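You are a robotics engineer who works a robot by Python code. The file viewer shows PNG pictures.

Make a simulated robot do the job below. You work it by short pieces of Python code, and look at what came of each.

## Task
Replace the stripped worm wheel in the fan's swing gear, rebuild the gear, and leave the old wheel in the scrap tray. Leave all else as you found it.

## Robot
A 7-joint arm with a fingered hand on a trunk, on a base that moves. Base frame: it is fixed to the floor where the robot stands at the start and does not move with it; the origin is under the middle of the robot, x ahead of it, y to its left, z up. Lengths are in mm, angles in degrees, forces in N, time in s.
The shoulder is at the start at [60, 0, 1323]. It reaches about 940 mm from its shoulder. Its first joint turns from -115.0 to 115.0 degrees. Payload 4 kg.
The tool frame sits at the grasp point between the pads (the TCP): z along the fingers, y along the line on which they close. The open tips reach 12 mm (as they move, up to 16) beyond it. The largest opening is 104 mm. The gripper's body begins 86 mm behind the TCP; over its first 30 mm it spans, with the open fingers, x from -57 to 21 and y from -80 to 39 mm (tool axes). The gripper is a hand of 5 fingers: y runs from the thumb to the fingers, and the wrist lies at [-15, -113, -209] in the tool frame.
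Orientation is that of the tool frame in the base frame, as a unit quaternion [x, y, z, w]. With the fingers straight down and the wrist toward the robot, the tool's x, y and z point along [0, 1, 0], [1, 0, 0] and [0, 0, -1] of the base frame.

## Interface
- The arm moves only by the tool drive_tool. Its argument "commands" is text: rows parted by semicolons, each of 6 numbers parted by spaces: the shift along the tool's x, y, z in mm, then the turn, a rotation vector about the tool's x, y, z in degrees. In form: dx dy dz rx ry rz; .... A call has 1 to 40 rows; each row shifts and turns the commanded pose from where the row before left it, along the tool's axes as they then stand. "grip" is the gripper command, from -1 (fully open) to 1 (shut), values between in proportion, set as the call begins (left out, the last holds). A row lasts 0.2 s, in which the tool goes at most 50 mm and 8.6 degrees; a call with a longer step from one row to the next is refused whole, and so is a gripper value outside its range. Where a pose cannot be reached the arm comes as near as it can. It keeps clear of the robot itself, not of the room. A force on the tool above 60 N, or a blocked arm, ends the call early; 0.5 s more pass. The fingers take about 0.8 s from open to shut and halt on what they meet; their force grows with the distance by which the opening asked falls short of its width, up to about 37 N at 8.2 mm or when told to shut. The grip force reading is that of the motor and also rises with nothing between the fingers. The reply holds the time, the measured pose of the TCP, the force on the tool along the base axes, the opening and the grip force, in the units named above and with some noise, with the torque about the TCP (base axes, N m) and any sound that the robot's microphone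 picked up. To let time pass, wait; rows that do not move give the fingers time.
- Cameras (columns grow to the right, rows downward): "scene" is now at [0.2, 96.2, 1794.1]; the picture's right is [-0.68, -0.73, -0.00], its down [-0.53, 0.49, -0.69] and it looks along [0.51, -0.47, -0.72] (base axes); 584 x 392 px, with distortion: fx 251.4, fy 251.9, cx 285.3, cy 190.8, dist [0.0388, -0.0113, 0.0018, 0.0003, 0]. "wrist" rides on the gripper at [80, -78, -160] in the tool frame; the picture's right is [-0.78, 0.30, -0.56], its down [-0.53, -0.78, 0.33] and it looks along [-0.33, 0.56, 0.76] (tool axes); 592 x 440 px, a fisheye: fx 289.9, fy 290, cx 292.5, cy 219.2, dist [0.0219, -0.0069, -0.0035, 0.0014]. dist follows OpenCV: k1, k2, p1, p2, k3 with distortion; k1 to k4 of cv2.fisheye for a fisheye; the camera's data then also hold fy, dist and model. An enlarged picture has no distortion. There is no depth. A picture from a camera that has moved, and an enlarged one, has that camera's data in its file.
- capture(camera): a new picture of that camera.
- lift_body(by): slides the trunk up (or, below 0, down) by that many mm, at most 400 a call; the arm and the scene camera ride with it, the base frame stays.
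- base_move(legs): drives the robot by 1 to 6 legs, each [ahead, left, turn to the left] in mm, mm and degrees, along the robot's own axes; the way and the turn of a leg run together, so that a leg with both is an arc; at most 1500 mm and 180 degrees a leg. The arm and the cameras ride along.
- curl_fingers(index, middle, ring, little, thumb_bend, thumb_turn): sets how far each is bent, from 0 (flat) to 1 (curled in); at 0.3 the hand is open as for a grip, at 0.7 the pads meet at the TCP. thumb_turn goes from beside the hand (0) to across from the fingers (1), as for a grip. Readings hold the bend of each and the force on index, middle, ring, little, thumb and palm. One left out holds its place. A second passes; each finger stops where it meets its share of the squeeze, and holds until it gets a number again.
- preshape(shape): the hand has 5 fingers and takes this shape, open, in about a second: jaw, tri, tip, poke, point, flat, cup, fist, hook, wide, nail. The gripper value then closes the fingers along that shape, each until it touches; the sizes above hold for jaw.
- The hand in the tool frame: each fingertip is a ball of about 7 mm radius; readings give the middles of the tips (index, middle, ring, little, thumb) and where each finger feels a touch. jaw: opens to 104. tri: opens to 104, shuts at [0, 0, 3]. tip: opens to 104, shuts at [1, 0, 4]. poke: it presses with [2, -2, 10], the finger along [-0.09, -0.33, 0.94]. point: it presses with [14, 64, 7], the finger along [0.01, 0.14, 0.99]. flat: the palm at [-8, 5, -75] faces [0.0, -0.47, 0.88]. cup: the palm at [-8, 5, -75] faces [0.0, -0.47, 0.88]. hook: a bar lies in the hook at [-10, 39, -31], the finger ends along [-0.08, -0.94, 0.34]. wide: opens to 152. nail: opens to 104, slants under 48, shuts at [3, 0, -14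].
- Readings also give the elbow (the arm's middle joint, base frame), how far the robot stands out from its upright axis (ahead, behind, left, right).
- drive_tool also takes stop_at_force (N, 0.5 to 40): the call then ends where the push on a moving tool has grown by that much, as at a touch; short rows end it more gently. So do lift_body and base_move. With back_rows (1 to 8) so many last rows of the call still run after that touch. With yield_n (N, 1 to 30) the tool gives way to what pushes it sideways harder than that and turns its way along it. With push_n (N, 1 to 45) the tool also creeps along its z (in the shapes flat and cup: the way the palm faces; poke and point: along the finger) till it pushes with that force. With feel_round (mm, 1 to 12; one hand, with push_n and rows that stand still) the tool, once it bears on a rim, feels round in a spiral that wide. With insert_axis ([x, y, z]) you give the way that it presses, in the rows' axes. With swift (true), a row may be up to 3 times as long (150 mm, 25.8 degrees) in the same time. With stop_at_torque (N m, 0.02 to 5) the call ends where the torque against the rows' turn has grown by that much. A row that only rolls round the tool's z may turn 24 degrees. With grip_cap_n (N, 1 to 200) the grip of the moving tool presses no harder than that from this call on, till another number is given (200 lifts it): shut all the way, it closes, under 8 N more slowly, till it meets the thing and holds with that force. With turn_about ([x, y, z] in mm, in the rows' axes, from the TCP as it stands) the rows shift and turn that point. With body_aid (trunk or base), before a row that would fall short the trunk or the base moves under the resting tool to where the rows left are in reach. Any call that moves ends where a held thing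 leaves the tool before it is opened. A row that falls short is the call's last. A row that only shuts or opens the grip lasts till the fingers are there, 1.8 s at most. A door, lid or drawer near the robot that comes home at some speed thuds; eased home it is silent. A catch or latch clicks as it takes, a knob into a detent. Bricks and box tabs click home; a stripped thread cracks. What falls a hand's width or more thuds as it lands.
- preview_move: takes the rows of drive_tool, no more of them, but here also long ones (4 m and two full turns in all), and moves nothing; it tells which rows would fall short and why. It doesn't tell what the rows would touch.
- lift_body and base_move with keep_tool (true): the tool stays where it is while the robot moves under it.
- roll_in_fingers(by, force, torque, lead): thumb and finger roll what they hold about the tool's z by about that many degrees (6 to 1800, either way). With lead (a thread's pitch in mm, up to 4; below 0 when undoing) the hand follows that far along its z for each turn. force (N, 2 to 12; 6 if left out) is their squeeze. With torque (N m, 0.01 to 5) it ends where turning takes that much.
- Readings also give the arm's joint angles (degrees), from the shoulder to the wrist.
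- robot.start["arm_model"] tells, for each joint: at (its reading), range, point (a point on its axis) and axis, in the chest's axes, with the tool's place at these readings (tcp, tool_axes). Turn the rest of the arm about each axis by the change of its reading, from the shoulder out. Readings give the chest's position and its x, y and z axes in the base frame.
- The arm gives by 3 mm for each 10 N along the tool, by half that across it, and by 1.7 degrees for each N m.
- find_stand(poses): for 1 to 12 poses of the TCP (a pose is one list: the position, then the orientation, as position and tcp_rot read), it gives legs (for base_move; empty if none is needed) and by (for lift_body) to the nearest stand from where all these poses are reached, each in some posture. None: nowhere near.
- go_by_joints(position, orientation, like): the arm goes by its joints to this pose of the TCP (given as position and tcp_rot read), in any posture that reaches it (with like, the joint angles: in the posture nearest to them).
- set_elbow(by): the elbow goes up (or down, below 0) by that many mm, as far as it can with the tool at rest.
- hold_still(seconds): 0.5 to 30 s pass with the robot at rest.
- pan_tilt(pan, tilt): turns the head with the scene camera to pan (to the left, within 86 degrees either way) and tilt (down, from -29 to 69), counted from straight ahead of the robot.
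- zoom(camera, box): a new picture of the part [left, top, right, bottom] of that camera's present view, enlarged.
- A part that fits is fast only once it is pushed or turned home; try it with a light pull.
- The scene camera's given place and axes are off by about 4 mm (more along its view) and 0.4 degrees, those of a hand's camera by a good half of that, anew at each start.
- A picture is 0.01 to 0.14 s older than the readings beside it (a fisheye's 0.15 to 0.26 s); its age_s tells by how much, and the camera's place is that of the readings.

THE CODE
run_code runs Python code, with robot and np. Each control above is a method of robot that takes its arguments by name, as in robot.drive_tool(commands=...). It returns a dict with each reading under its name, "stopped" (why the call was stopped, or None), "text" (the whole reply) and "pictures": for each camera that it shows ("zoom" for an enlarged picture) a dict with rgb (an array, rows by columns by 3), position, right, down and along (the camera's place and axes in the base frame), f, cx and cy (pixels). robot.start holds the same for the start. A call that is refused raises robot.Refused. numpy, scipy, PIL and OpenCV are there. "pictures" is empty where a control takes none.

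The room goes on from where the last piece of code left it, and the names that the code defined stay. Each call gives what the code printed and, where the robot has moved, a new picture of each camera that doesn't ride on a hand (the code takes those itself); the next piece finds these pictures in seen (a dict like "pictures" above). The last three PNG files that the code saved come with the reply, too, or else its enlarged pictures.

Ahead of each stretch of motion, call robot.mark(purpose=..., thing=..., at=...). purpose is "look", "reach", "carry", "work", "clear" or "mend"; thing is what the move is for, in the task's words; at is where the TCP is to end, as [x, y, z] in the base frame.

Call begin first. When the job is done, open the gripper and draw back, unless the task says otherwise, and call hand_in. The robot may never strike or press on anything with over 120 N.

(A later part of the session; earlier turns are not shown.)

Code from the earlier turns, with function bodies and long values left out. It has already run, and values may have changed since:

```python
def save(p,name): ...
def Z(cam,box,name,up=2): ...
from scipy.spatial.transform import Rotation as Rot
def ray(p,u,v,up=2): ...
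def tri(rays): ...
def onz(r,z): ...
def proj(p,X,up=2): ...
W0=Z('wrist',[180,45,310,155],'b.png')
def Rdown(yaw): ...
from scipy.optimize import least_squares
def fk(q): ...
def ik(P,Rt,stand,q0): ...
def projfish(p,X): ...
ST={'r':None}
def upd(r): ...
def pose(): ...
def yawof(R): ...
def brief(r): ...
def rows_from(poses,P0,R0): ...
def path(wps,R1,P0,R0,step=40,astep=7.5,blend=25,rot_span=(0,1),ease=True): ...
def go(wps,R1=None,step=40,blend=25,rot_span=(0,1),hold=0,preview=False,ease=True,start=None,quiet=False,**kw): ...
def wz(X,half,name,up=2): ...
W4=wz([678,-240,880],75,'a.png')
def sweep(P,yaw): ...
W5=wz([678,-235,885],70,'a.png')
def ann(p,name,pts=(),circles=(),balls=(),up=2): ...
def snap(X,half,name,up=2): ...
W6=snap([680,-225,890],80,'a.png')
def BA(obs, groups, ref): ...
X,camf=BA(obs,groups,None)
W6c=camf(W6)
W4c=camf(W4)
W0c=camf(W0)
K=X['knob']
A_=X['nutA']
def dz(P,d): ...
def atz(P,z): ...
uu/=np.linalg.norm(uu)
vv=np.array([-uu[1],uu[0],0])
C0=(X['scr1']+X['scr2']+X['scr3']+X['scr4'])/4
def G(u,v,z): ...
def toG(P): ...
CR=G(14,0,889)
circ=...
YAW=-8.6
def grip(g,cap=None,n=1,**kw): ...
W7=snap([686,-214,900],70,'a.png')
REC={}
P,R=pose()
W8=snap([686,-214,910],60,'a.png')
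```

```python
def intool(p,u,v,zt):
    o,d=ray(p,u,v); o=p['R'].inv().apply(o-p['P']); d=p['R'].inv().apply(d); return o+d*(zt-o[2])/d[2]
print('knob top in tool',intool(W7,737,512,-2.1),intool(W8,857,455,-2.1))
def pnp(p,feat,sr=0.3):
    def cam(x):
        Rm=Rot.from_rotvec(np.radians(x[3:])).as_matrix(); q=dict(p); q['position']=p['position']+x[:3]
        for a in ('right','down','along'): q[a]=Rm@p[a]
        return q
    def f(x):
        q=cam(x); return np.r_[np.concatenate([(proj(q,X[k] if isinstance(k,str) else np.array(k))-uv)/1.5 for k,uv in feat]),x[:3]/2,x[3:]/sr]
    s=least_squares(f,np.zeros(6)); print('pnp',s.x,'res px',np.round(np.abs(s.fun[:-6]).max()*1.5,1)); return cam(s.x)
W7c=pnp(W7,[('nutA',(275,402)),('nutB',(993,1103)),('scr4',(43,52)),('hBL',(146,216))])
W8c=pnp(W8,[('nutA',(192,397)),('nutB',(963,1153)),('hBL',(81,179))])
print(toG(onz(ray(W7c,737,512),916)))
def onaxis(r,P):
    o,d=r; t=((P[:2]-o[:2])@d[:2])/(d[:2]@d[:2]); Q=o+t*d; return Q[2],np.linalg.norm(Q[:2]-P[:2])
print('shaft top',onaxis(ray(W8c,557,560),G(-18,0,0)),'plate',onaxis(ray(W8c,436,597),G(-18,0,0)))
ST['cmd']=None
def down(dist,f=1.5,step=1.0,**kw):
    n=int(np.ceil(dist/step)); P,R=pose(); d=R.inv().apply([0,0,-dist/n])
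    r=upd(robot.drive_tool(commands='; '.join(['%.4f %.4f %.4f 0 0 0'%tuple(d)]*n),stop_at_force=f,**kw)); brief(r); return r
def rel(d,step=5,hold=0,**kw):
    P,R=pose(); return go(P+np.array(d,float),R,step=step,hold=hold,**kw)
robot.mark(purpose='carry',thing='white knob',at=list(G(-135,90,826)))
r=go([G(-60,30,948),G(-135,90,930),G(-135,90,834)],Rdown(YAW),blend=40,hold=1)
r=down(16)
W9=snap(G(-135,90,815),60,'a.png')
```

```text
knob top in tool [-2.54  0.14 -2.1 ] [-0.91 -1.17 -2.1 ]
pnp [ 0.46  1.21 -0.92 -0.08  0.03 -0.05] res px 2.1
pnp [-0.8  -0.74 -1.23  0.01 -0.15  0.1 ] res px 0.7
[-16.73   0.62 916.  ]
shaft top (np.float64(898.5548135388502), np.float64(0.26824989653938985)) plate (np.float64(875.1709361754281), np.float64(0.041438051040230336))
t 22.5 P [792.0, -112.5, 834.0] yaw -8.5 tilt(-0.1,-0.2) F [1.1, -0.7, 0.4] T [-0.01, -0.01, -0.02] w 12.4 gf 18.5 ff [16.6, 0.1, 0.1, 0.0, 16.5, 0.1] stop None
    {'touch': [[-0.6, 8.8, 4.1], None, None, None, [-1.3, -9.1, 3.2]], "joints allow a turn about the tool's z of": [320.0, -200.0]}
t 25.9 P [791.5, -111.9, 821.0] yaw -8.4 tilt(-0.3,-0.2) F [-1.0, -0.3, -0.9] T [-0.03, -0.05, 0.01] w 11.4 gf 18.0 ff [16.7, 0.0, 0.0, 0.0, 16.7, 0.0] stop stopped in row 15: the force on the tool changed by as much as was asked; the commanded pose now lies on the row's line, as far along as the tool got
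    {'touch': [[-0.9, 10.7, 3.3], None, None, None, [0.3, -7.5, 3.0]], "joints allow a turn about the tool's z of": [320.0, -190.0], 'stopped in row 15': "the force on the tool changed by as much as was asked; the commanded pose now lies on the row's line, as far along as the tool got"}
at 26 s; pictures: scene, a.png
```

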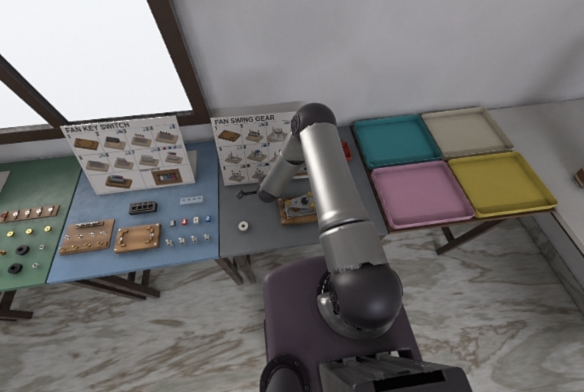

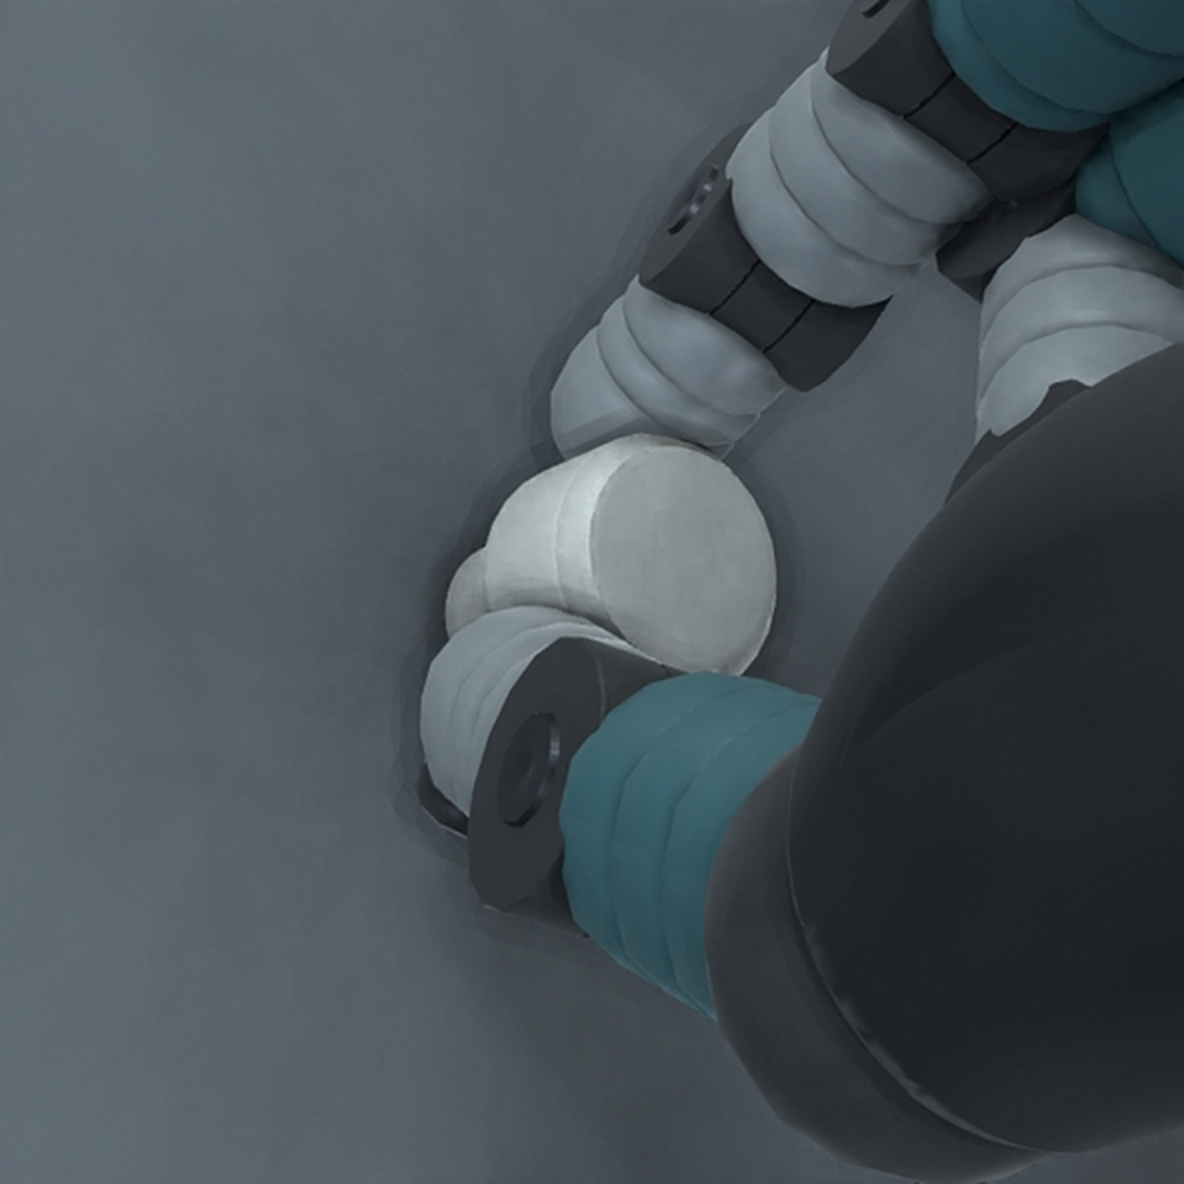

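```python
r=upd(robot.hold_still(seconds=0.6)); brief(r); print(r['fingertips'])
W9=snap(G(-135,90,815),45,'a.png')
def T(p,v): return p['P']+p['R'].apply(v)
def knobc(p,c): 
    return [(T(p,[c[0],c[1],c[2]]),7.5),(T(p,[c[0],c[1],c[2]+2]),9),(T(p,[c[0],c[1],c[2]+13]),9),(T(p,[c[0],c[1],c[2]+24]),5.5)]
ann(W9,'a.png',circles=knobc(W9,[-0.9,-1.2,-2.1]))
ann(W8,'b.png',circles=knobc(W8,[-0.9,-1.2,-2.1]))
Z('scene',[225,175,285,215],'c.png')
```

```text
t 26.5 P [791.5, -111.9, 821.0] yaw -8.4 tilt(-0.3,-0.2) F [-0.9, -0.1, 1.1] T [-0.01, 0.02, 0.03] w 10.7 gf 18.1 ff [17.7, 0.1, 0.1, 0.0, 17.8, 0.0] stop None
    {'mean force': [-0.02, 0.11, 0.14], 'touch': [[-1.4, 9.2, 3.9], None, None, None, [-3.3, -8.8, 2.4]]}
[[1.8, 12.6, 3.5], [-8.1, -2.2, -58.8], [-25.1, -5.4, -66.2], [-36.5, -5.5, -70.5], [-3.8, -12.2, 2.6]]
at 26 s; pictures: scene, a.png, b.png, c.png
```

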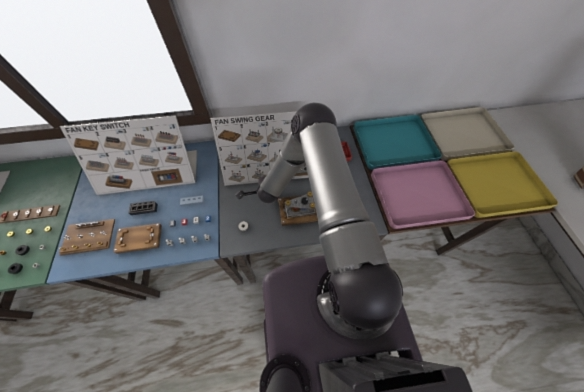

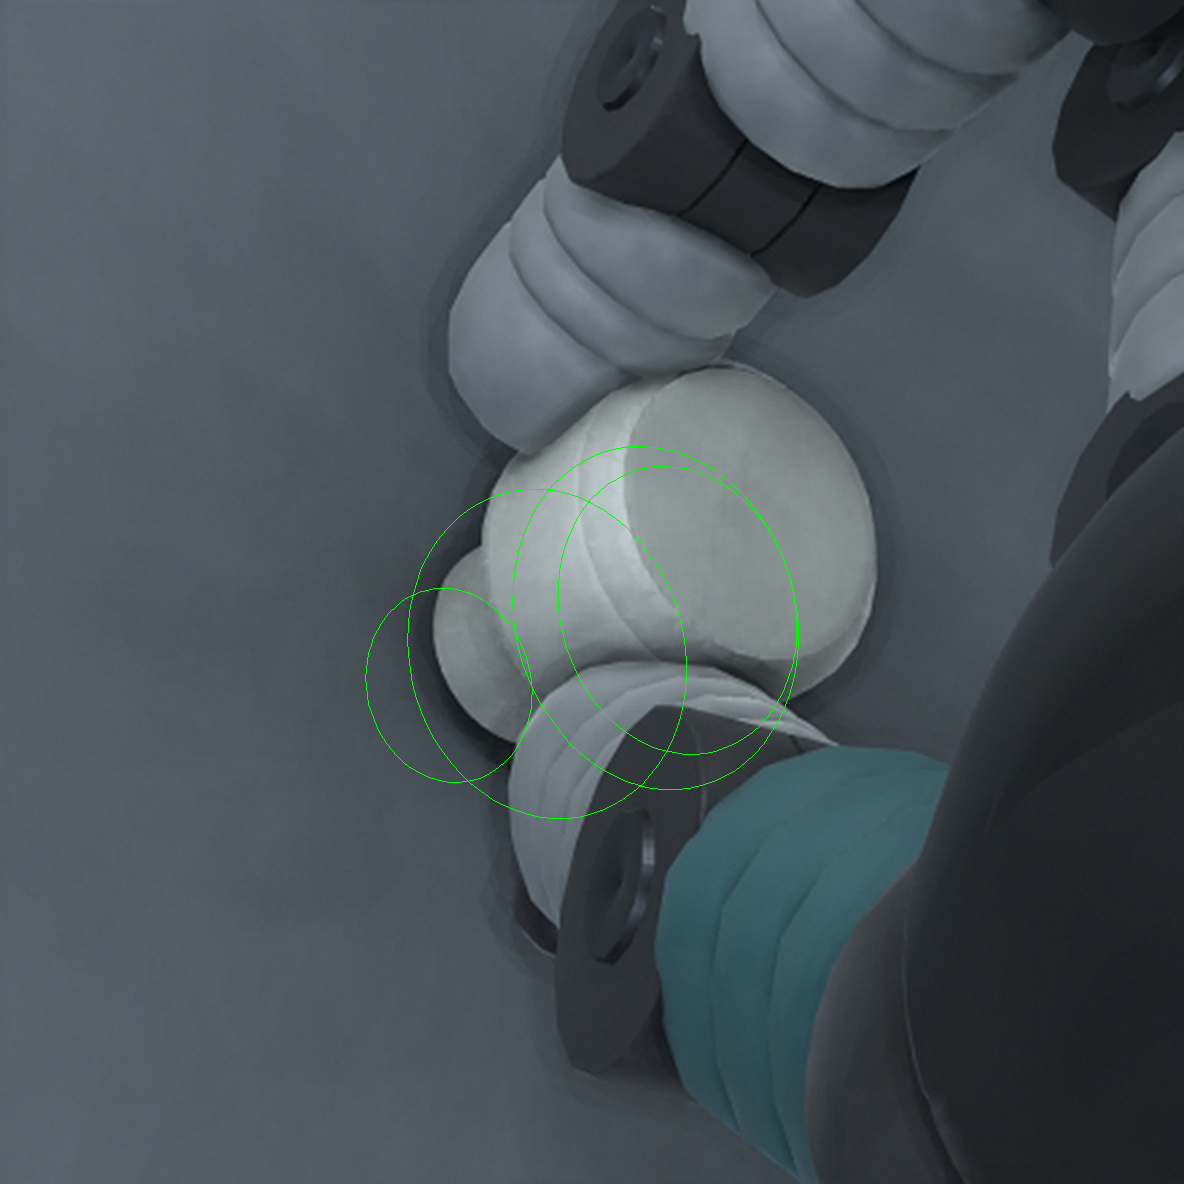

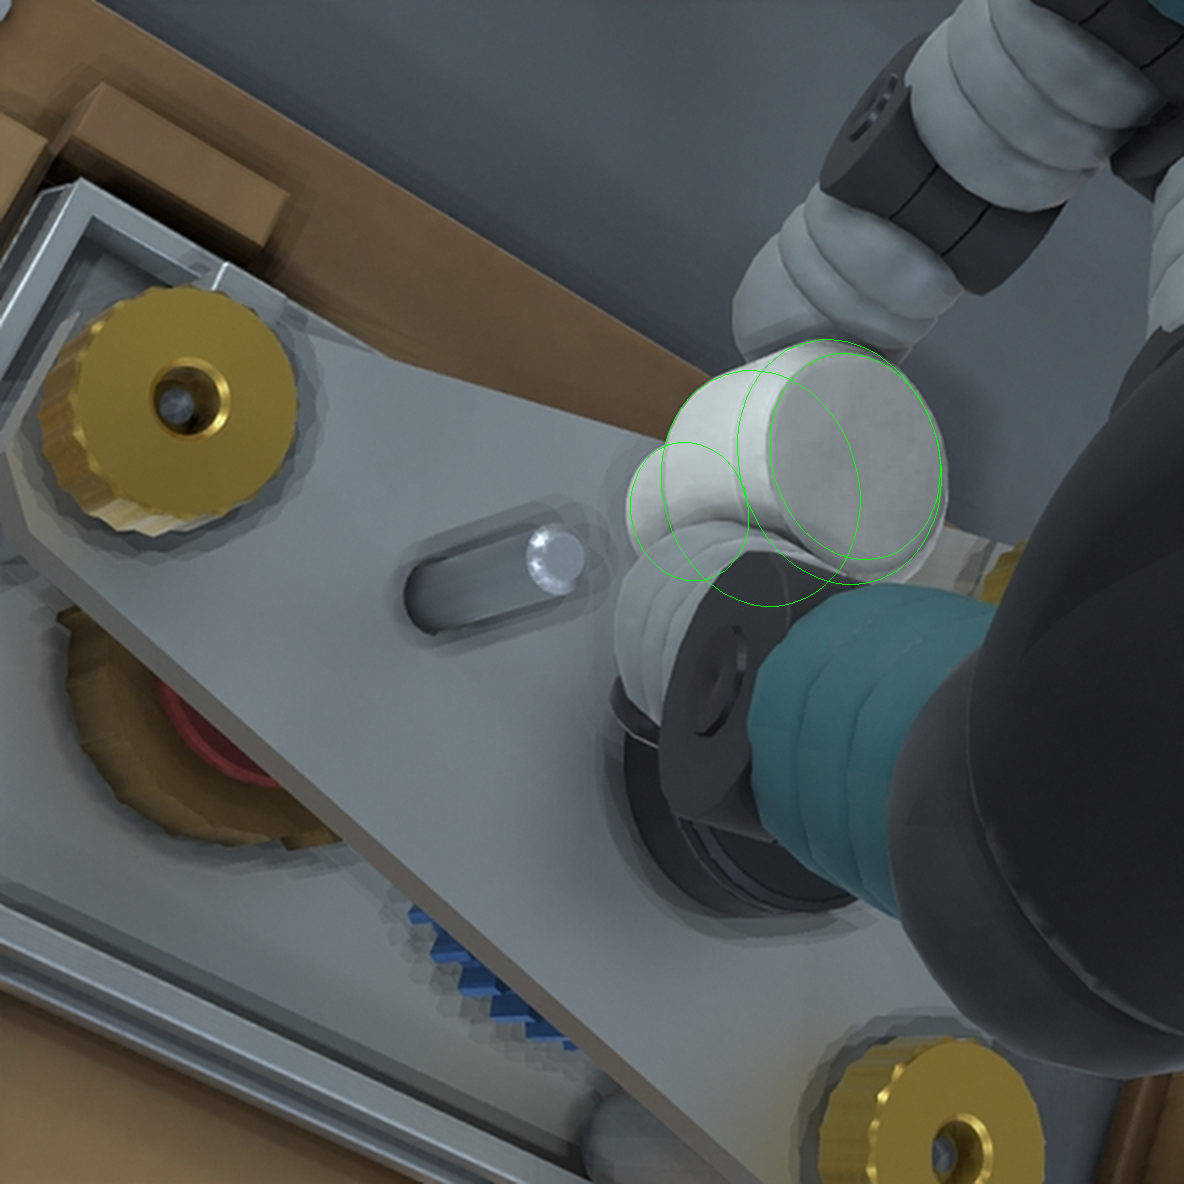

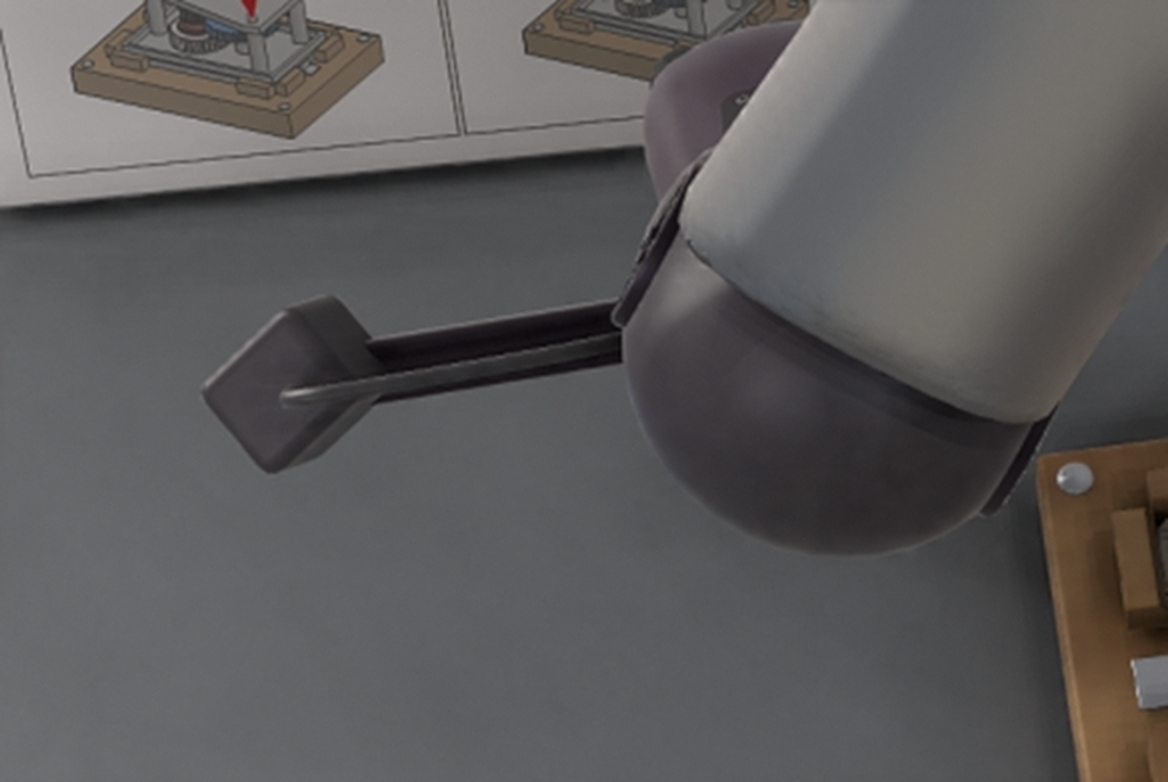

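```python
r=grip(1,cap=5,n=3)
W9=snap(G(-135,90,815),45,'a.png')
ann(W9,'a.png',circles=knobc(W9,[-0.9,-1.2,-2.1]),balls=[(T(W9,W9['ft'][0]),7),(T(W9,W9['ft'][4]),7)])
```

```text
t 27.8 P [791.5, -111.8, 821.2] yaw -8.4 tilt(-0.1,-0.2) F [0.1, 0.3, 0.7] T [-0.02, 0.02, 0.0] w 12.1 gf 5.2 ff [4.7, 0.1, 0.1, 0.0, 4.8, 0.0] stop None
    {'mean force': [-0.08, -0.36, 0.14], 'touch': [[-0.6, 8.4, 3.6], None, None, None, [-1.6, -8.8, 3.1]], "joints allow a turn about the tool's z of": [320.0, -190.0]}
   tips [0.2, 12.3, 3.9] [1.2, -13.4, 3.1]
at 28 s; pictures: scene, a.png
```

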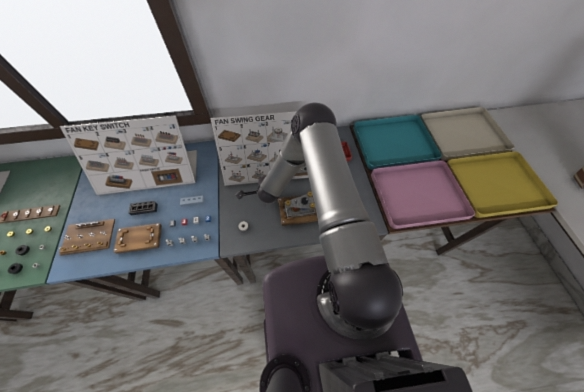

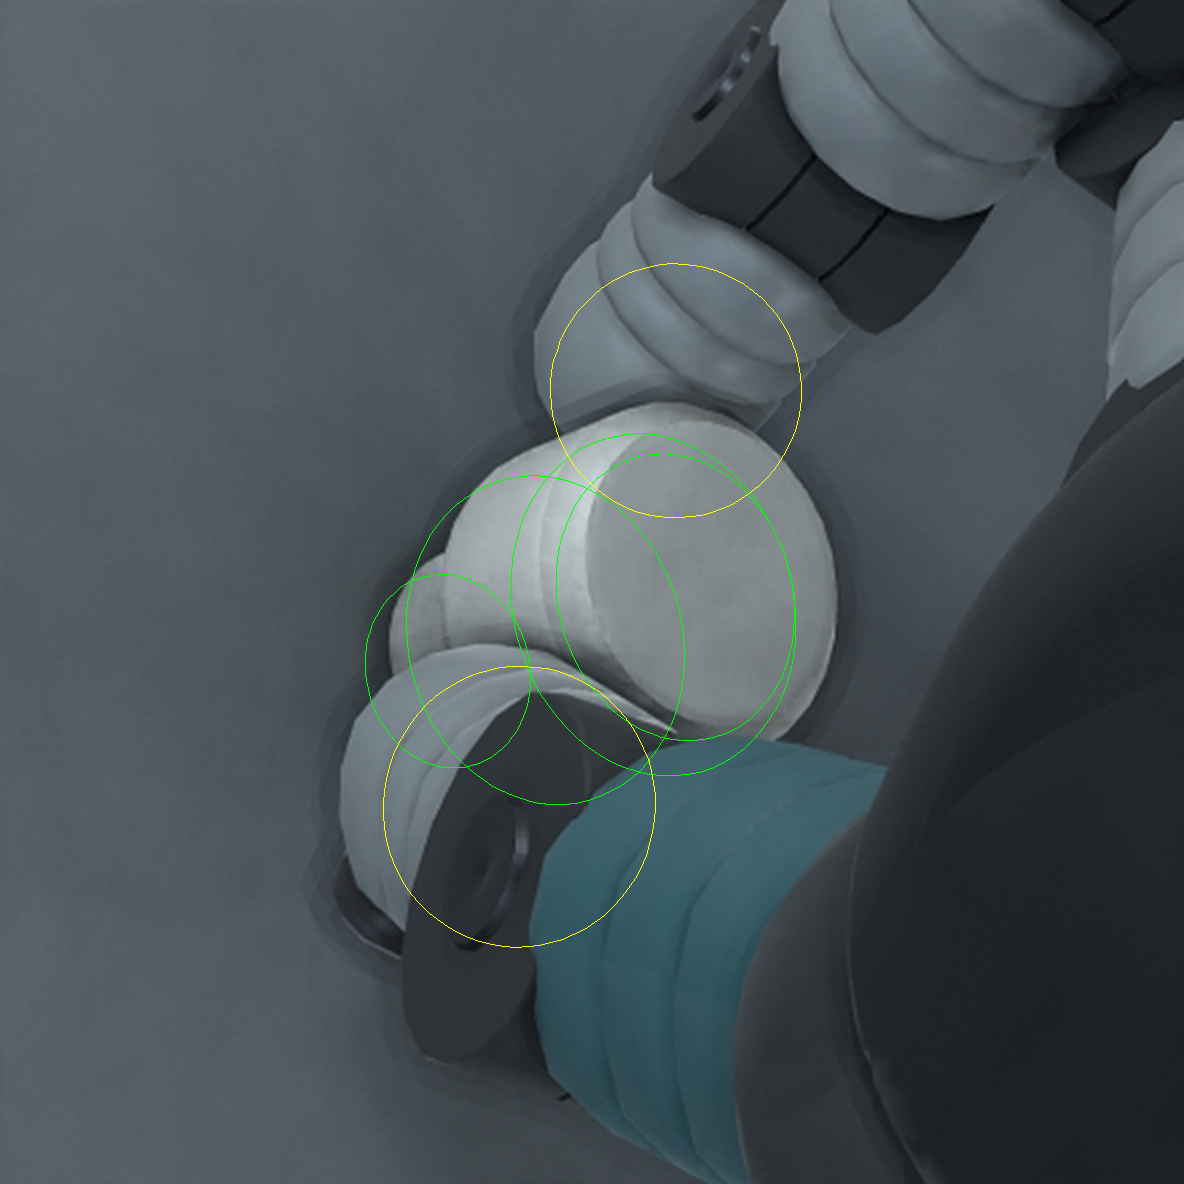

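```python
r=down(8,f=2.5,step=0.8)
W9=snap(G(-135,90,815),45,'a.png')
ann(W9,'a.png',circles=knobc(W9,[-0.9,-1.2,-2.1]))
```

```text
t 29.1 P [791.7, -111.8, 820.9] yaw -8.5 tilt(-0.1,-0.2) F [0.3, -0.7, 1.0] T [0.02, -0.01, -0.01] w 13.0 gf 5.3 ff [4.8, 0.0, 0.1, 0.0, 4.8, 0.0] stop stopped in row 4: the force on the tool changed by as much as was asked; the commanded pose now lies on the row's line, as far along as the tool got
    {'touch': [[-0.9, 8.1, 4.6], None, None, None, [-0.9, -8.5, 3.5]], "joints allow a turn about the tool's z of": [320.0, -190.0], 'stopped in row 4': "the force on the tool changed by as much as was asked; the commanded pose now lies on the row's line, as far along as the tool got"}
at 29 s; pictures: scene, a.png
```

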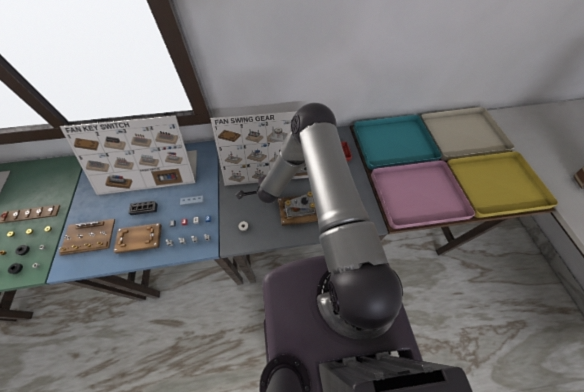

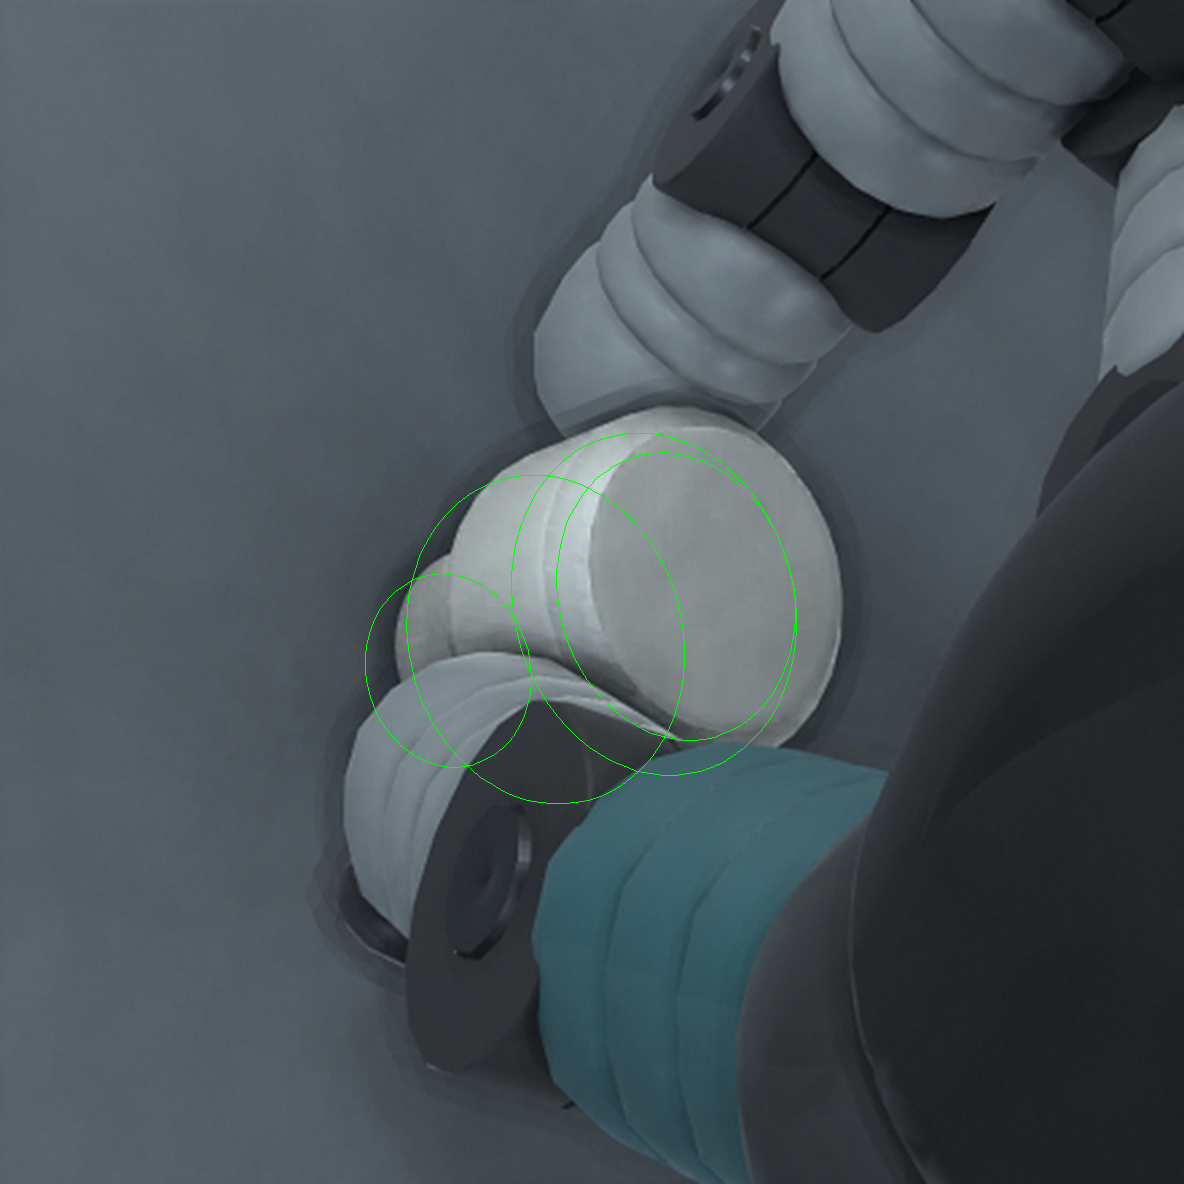

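```python
REC['knob_park']=pose()
robot.mark(purpose='clear',thing='white knob',at=list(pose()[0]+[0,0,30]))
r=grip(0.2)
Wk=snap(G(-135,90,815),45,'b.png')
robot.mark(purpose='reach',thing='black crank',at=list(G(17,0,888)))
P,R=pose()
r=go([atz(P,935),G(17,0,945),G(17,0,905)],Rdown(YAW),blend=45,hold=1)
W10=snap(G(5,0,885),75,'a.png')
```

```text
t 30.5 P [792.5, -111.8, 820.0] yaw -8.4 tilt(-0.3,-0.2) F [0.5, 0.6, -0.1] T [-0.02, -0.02, 0.01] w 43.1 gf 0.1 ff [0.0, 0.1, 0.0, 0.0, 0.0, 0.0] stop None
    {'mean force': [0.03, 0.11, 0.35], "joints allow a turn about the tool's z of": [320.0, -190.0]}
   tips [0.3, 27.3, 4.1] [0.8, -29.4, 2.7]
t 33.1 P [681.0, -249.2, 905.3] yaw -8.9 tilt(0.0,0.3) F [0.3, 0.4, -0.3] T [-0.03, 0.03, 0.02] w 43.0 gf 0.1 ff [0.1, 0.0, 0.0, 0.0, 0.0, 0.1] stop None
    {"joints allow a turn about the tool's z of": [340.0, -230.0]}
at 33 s; pictures: scene, b.png, a.png
```

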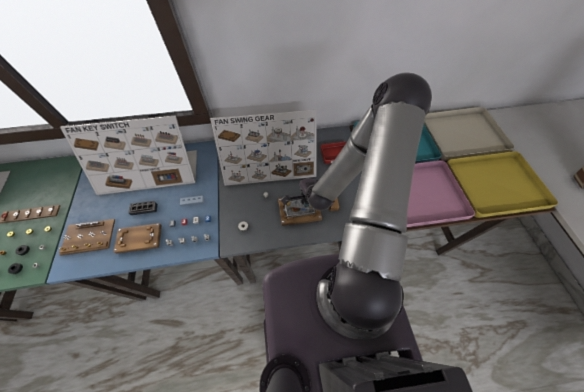

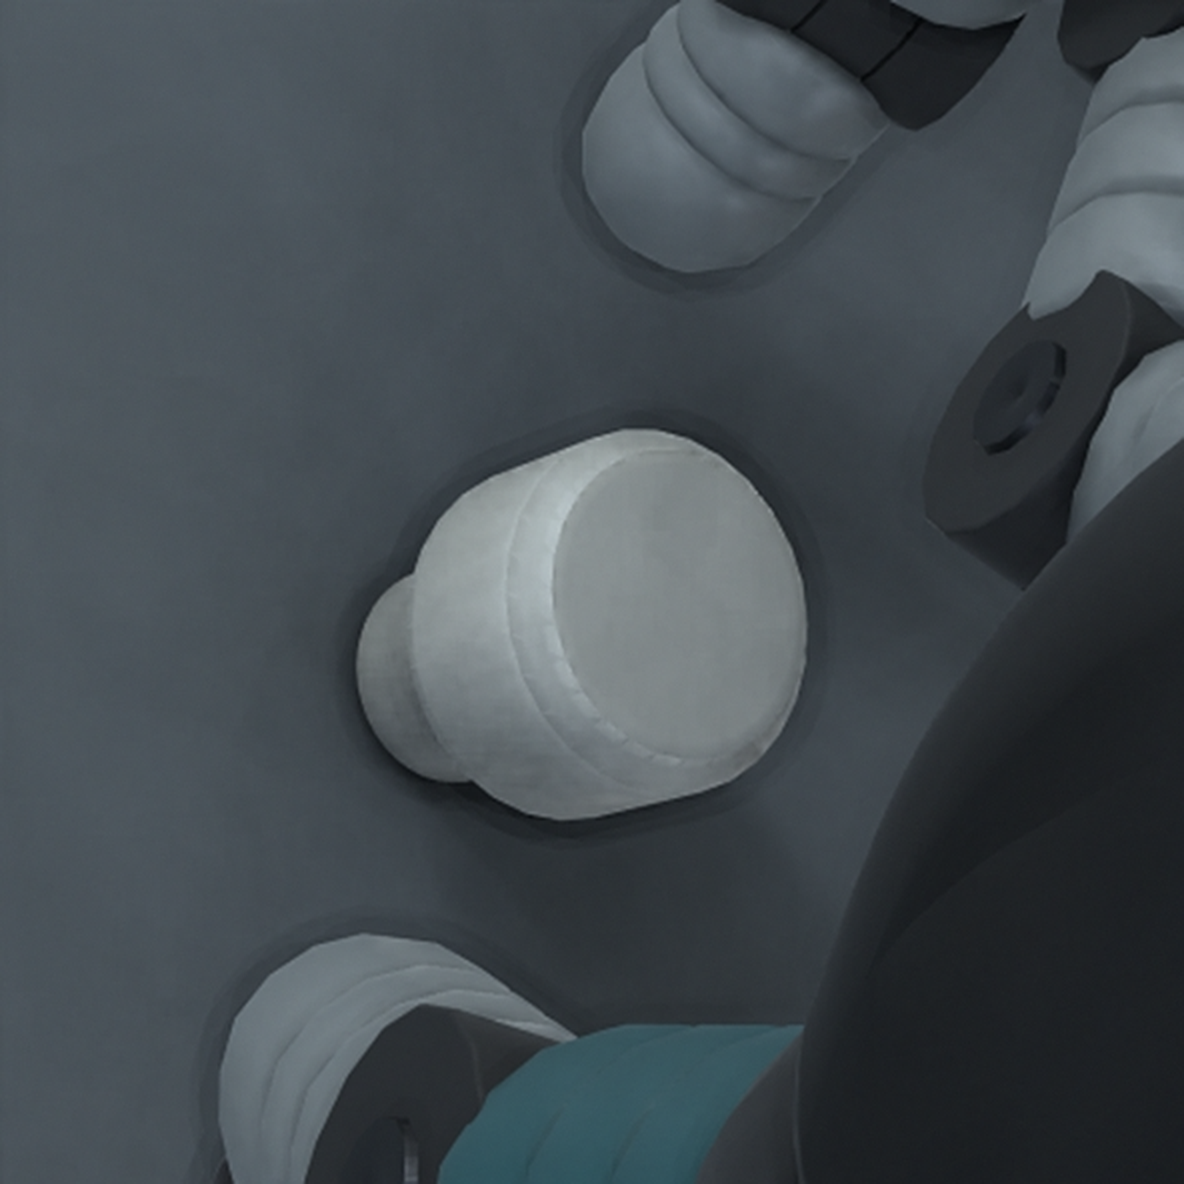

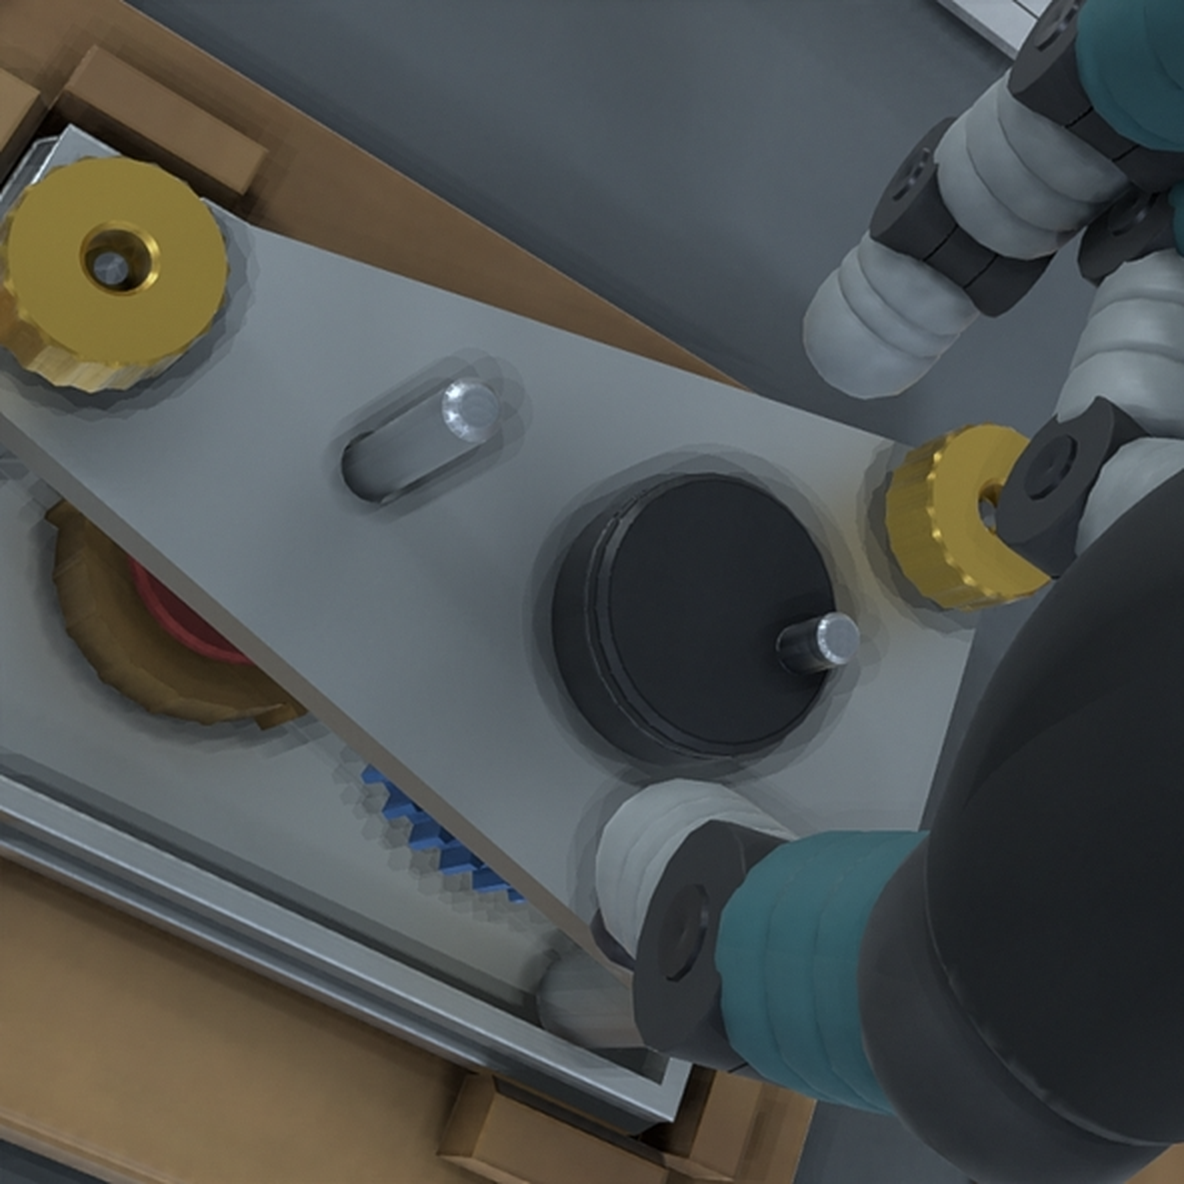

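```python
W10c=pnp(W10,[('nutA',(120,258)),('pin',(838,638)),('hBL',(71,125)),('hFR',(674,1121))])
print('shaft top',onaxis(ray(W10c,471,410),G(-18,0,0)))
print('crank top',toG(tri([ray(W10c,722,610),ray(W4c,780,565)])[0]), toG(tri([ray(W10c,722,610),ray(W0c,668,476)])[0]))
CR=G(17,0,887.5)
circ=[(CR,12),(dz(CR,-1),13),(dz(CR,-10),13),(A_,9.3),(dz(A_,-9),9.5),(G(-18,0,898.5),2.5),(G(-18,0,875.3),3.3)]
ann(W10c,'a.png',circles=circ)
print(intool(Wk,677,602,-4))
```

```text
pnp [ 1.19 -0.43  1.96  0.05  0.18 -0.15] res px 1.0
shaft top (np.float64(898.679810726083), np.float64(0.18422941191664155))
crank top [ 17.1   -0.11 888.16] [ 17.85   0.38 885.4 ]
[-0.93 -2.48 -4.  ]
at 33 s; pictures: a.png
```

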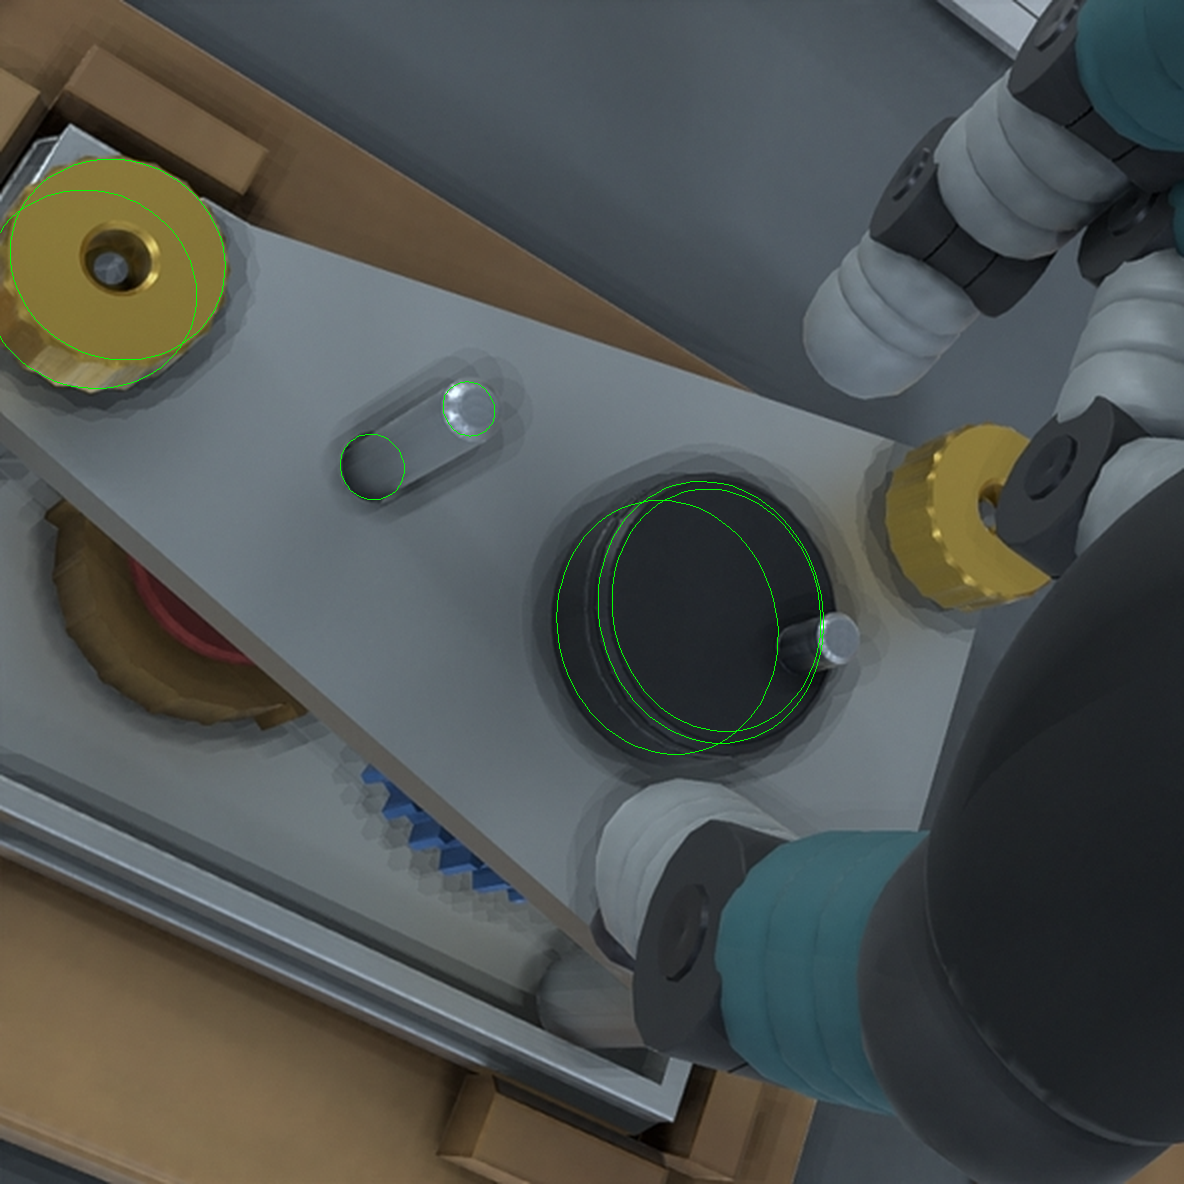

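```python
def tcp_true(p,pc):
    M=np.array([pc['right'],pc['down'],pc['along']]).T@np.linalg.inv(np.array([p['right'],p['down'],p['along']]).T)
    return pc['position']+M@(p['P']-p['position'])-0.7*p['R'].apply([0,1,0])
Tt=tcp_true(W10,W10c); print(toG(Tt))
d=G(17,0,887.8)-Tt; print(d)
r=rel(d,step=5,stop_at_force=3)
r=grip(1,cap=14)
W11=snap(G(5,0,885),75,'a.png')
```

```text
[ 17.84  -0.85 906.98]
[  0.96   0.65 -19.18]
t 34.8 P [681.7, -248.3, 886.1] yaw -8.9 tilt(0.2,0.3) F [-0.7, 0.9, 8.2] T [0.04, 0.02, 0.01] w 43.6 gf 3.2 ff [0.1, 0.1, 0.0, 0.0, 0.0, 0.0] stop None
    {"joints allow a turn about the tool's z of": [340.0, -230.0]}
t 35.7 P [681.3, -249.0, 887.7] yaw -9.1 tilt(0.2,0.3) F [-0.1, -1.4, 8.6] T [-0.01, -0.05, -0.06] w 29.8 gf 0.0 ff [0.0, 0.0, 0.1, 0.0, 0.0, 0.0] stop None
    {'mean force': [-0.29, -0.54, 7.59], "joints allow a turn about the tool's z of": [340.0, -230.0]}
   tips [1.0, 20.0, 1.7] [0.2, -19.9, 2.0]
at 37 s; pictures: scene, a.png
```

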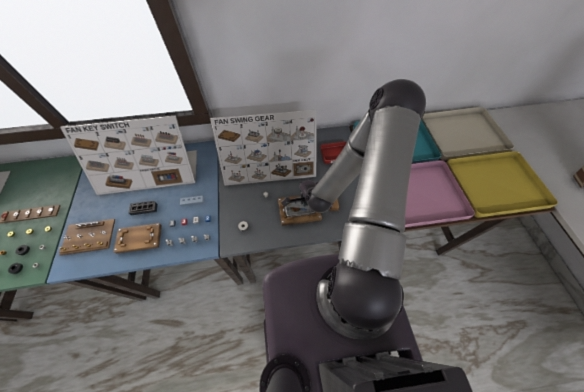

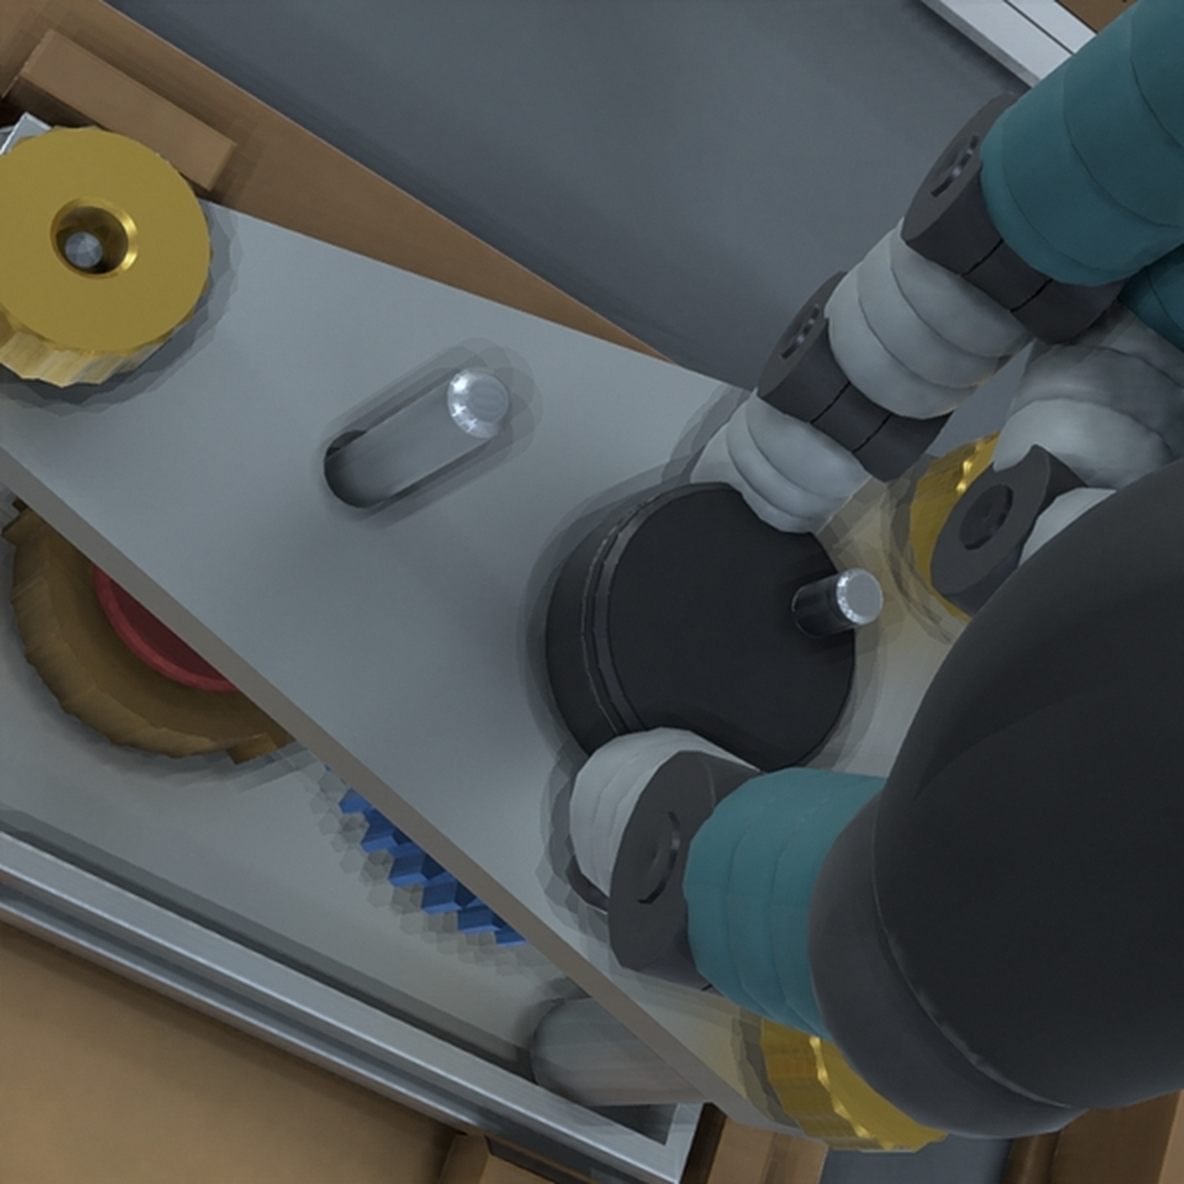

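```python
X['shaftK']=G(-18,0,898.6)
W11c=pnp(W11,[('nutA',(95,238)),('shaftK',(479,403)),('hBL',(27,113)),('hFR',(682,1185))])
print(toG(tcp_true(W11,W11c)), toG(onz(ray(W11c,858,597),896.4)))
r=upd(robot.hold_still(seconds=0.5)); brief(r); print(r['fingertips'])
W11=snap(G(17,0,885),45,'a.png')
```

```text
pnp [ 0.68  0.25 -0.3   0.12  0.06 -0.2 ] res px 0.4
[ 16.81  -0.95 887.14] [ 22.64   3.85 896.4 ]
t 41.5 P [680.9, -249.2, 889.0] yaw -9.1 tilt(0.1,0.2) F [-6.5, -5.0, 24.1] T [-0.16, 0.14, -0.13] w 11.9 gf 13.9 ff [0.0, 0.1, 0.1, 0.0, 0.1, 0.1] stop None
    {'mean force': [-2.24, -3.15, 13.78]}
[[0.6, 14.5, 4.8], [-7.6, -2.0, -59.3], [-24.8, -3.9, -65.5], [-38.4, -5.0, -69.2], [0.7, -16.0, 2.8]]
at 43 s; pictures: scene, a.png
```

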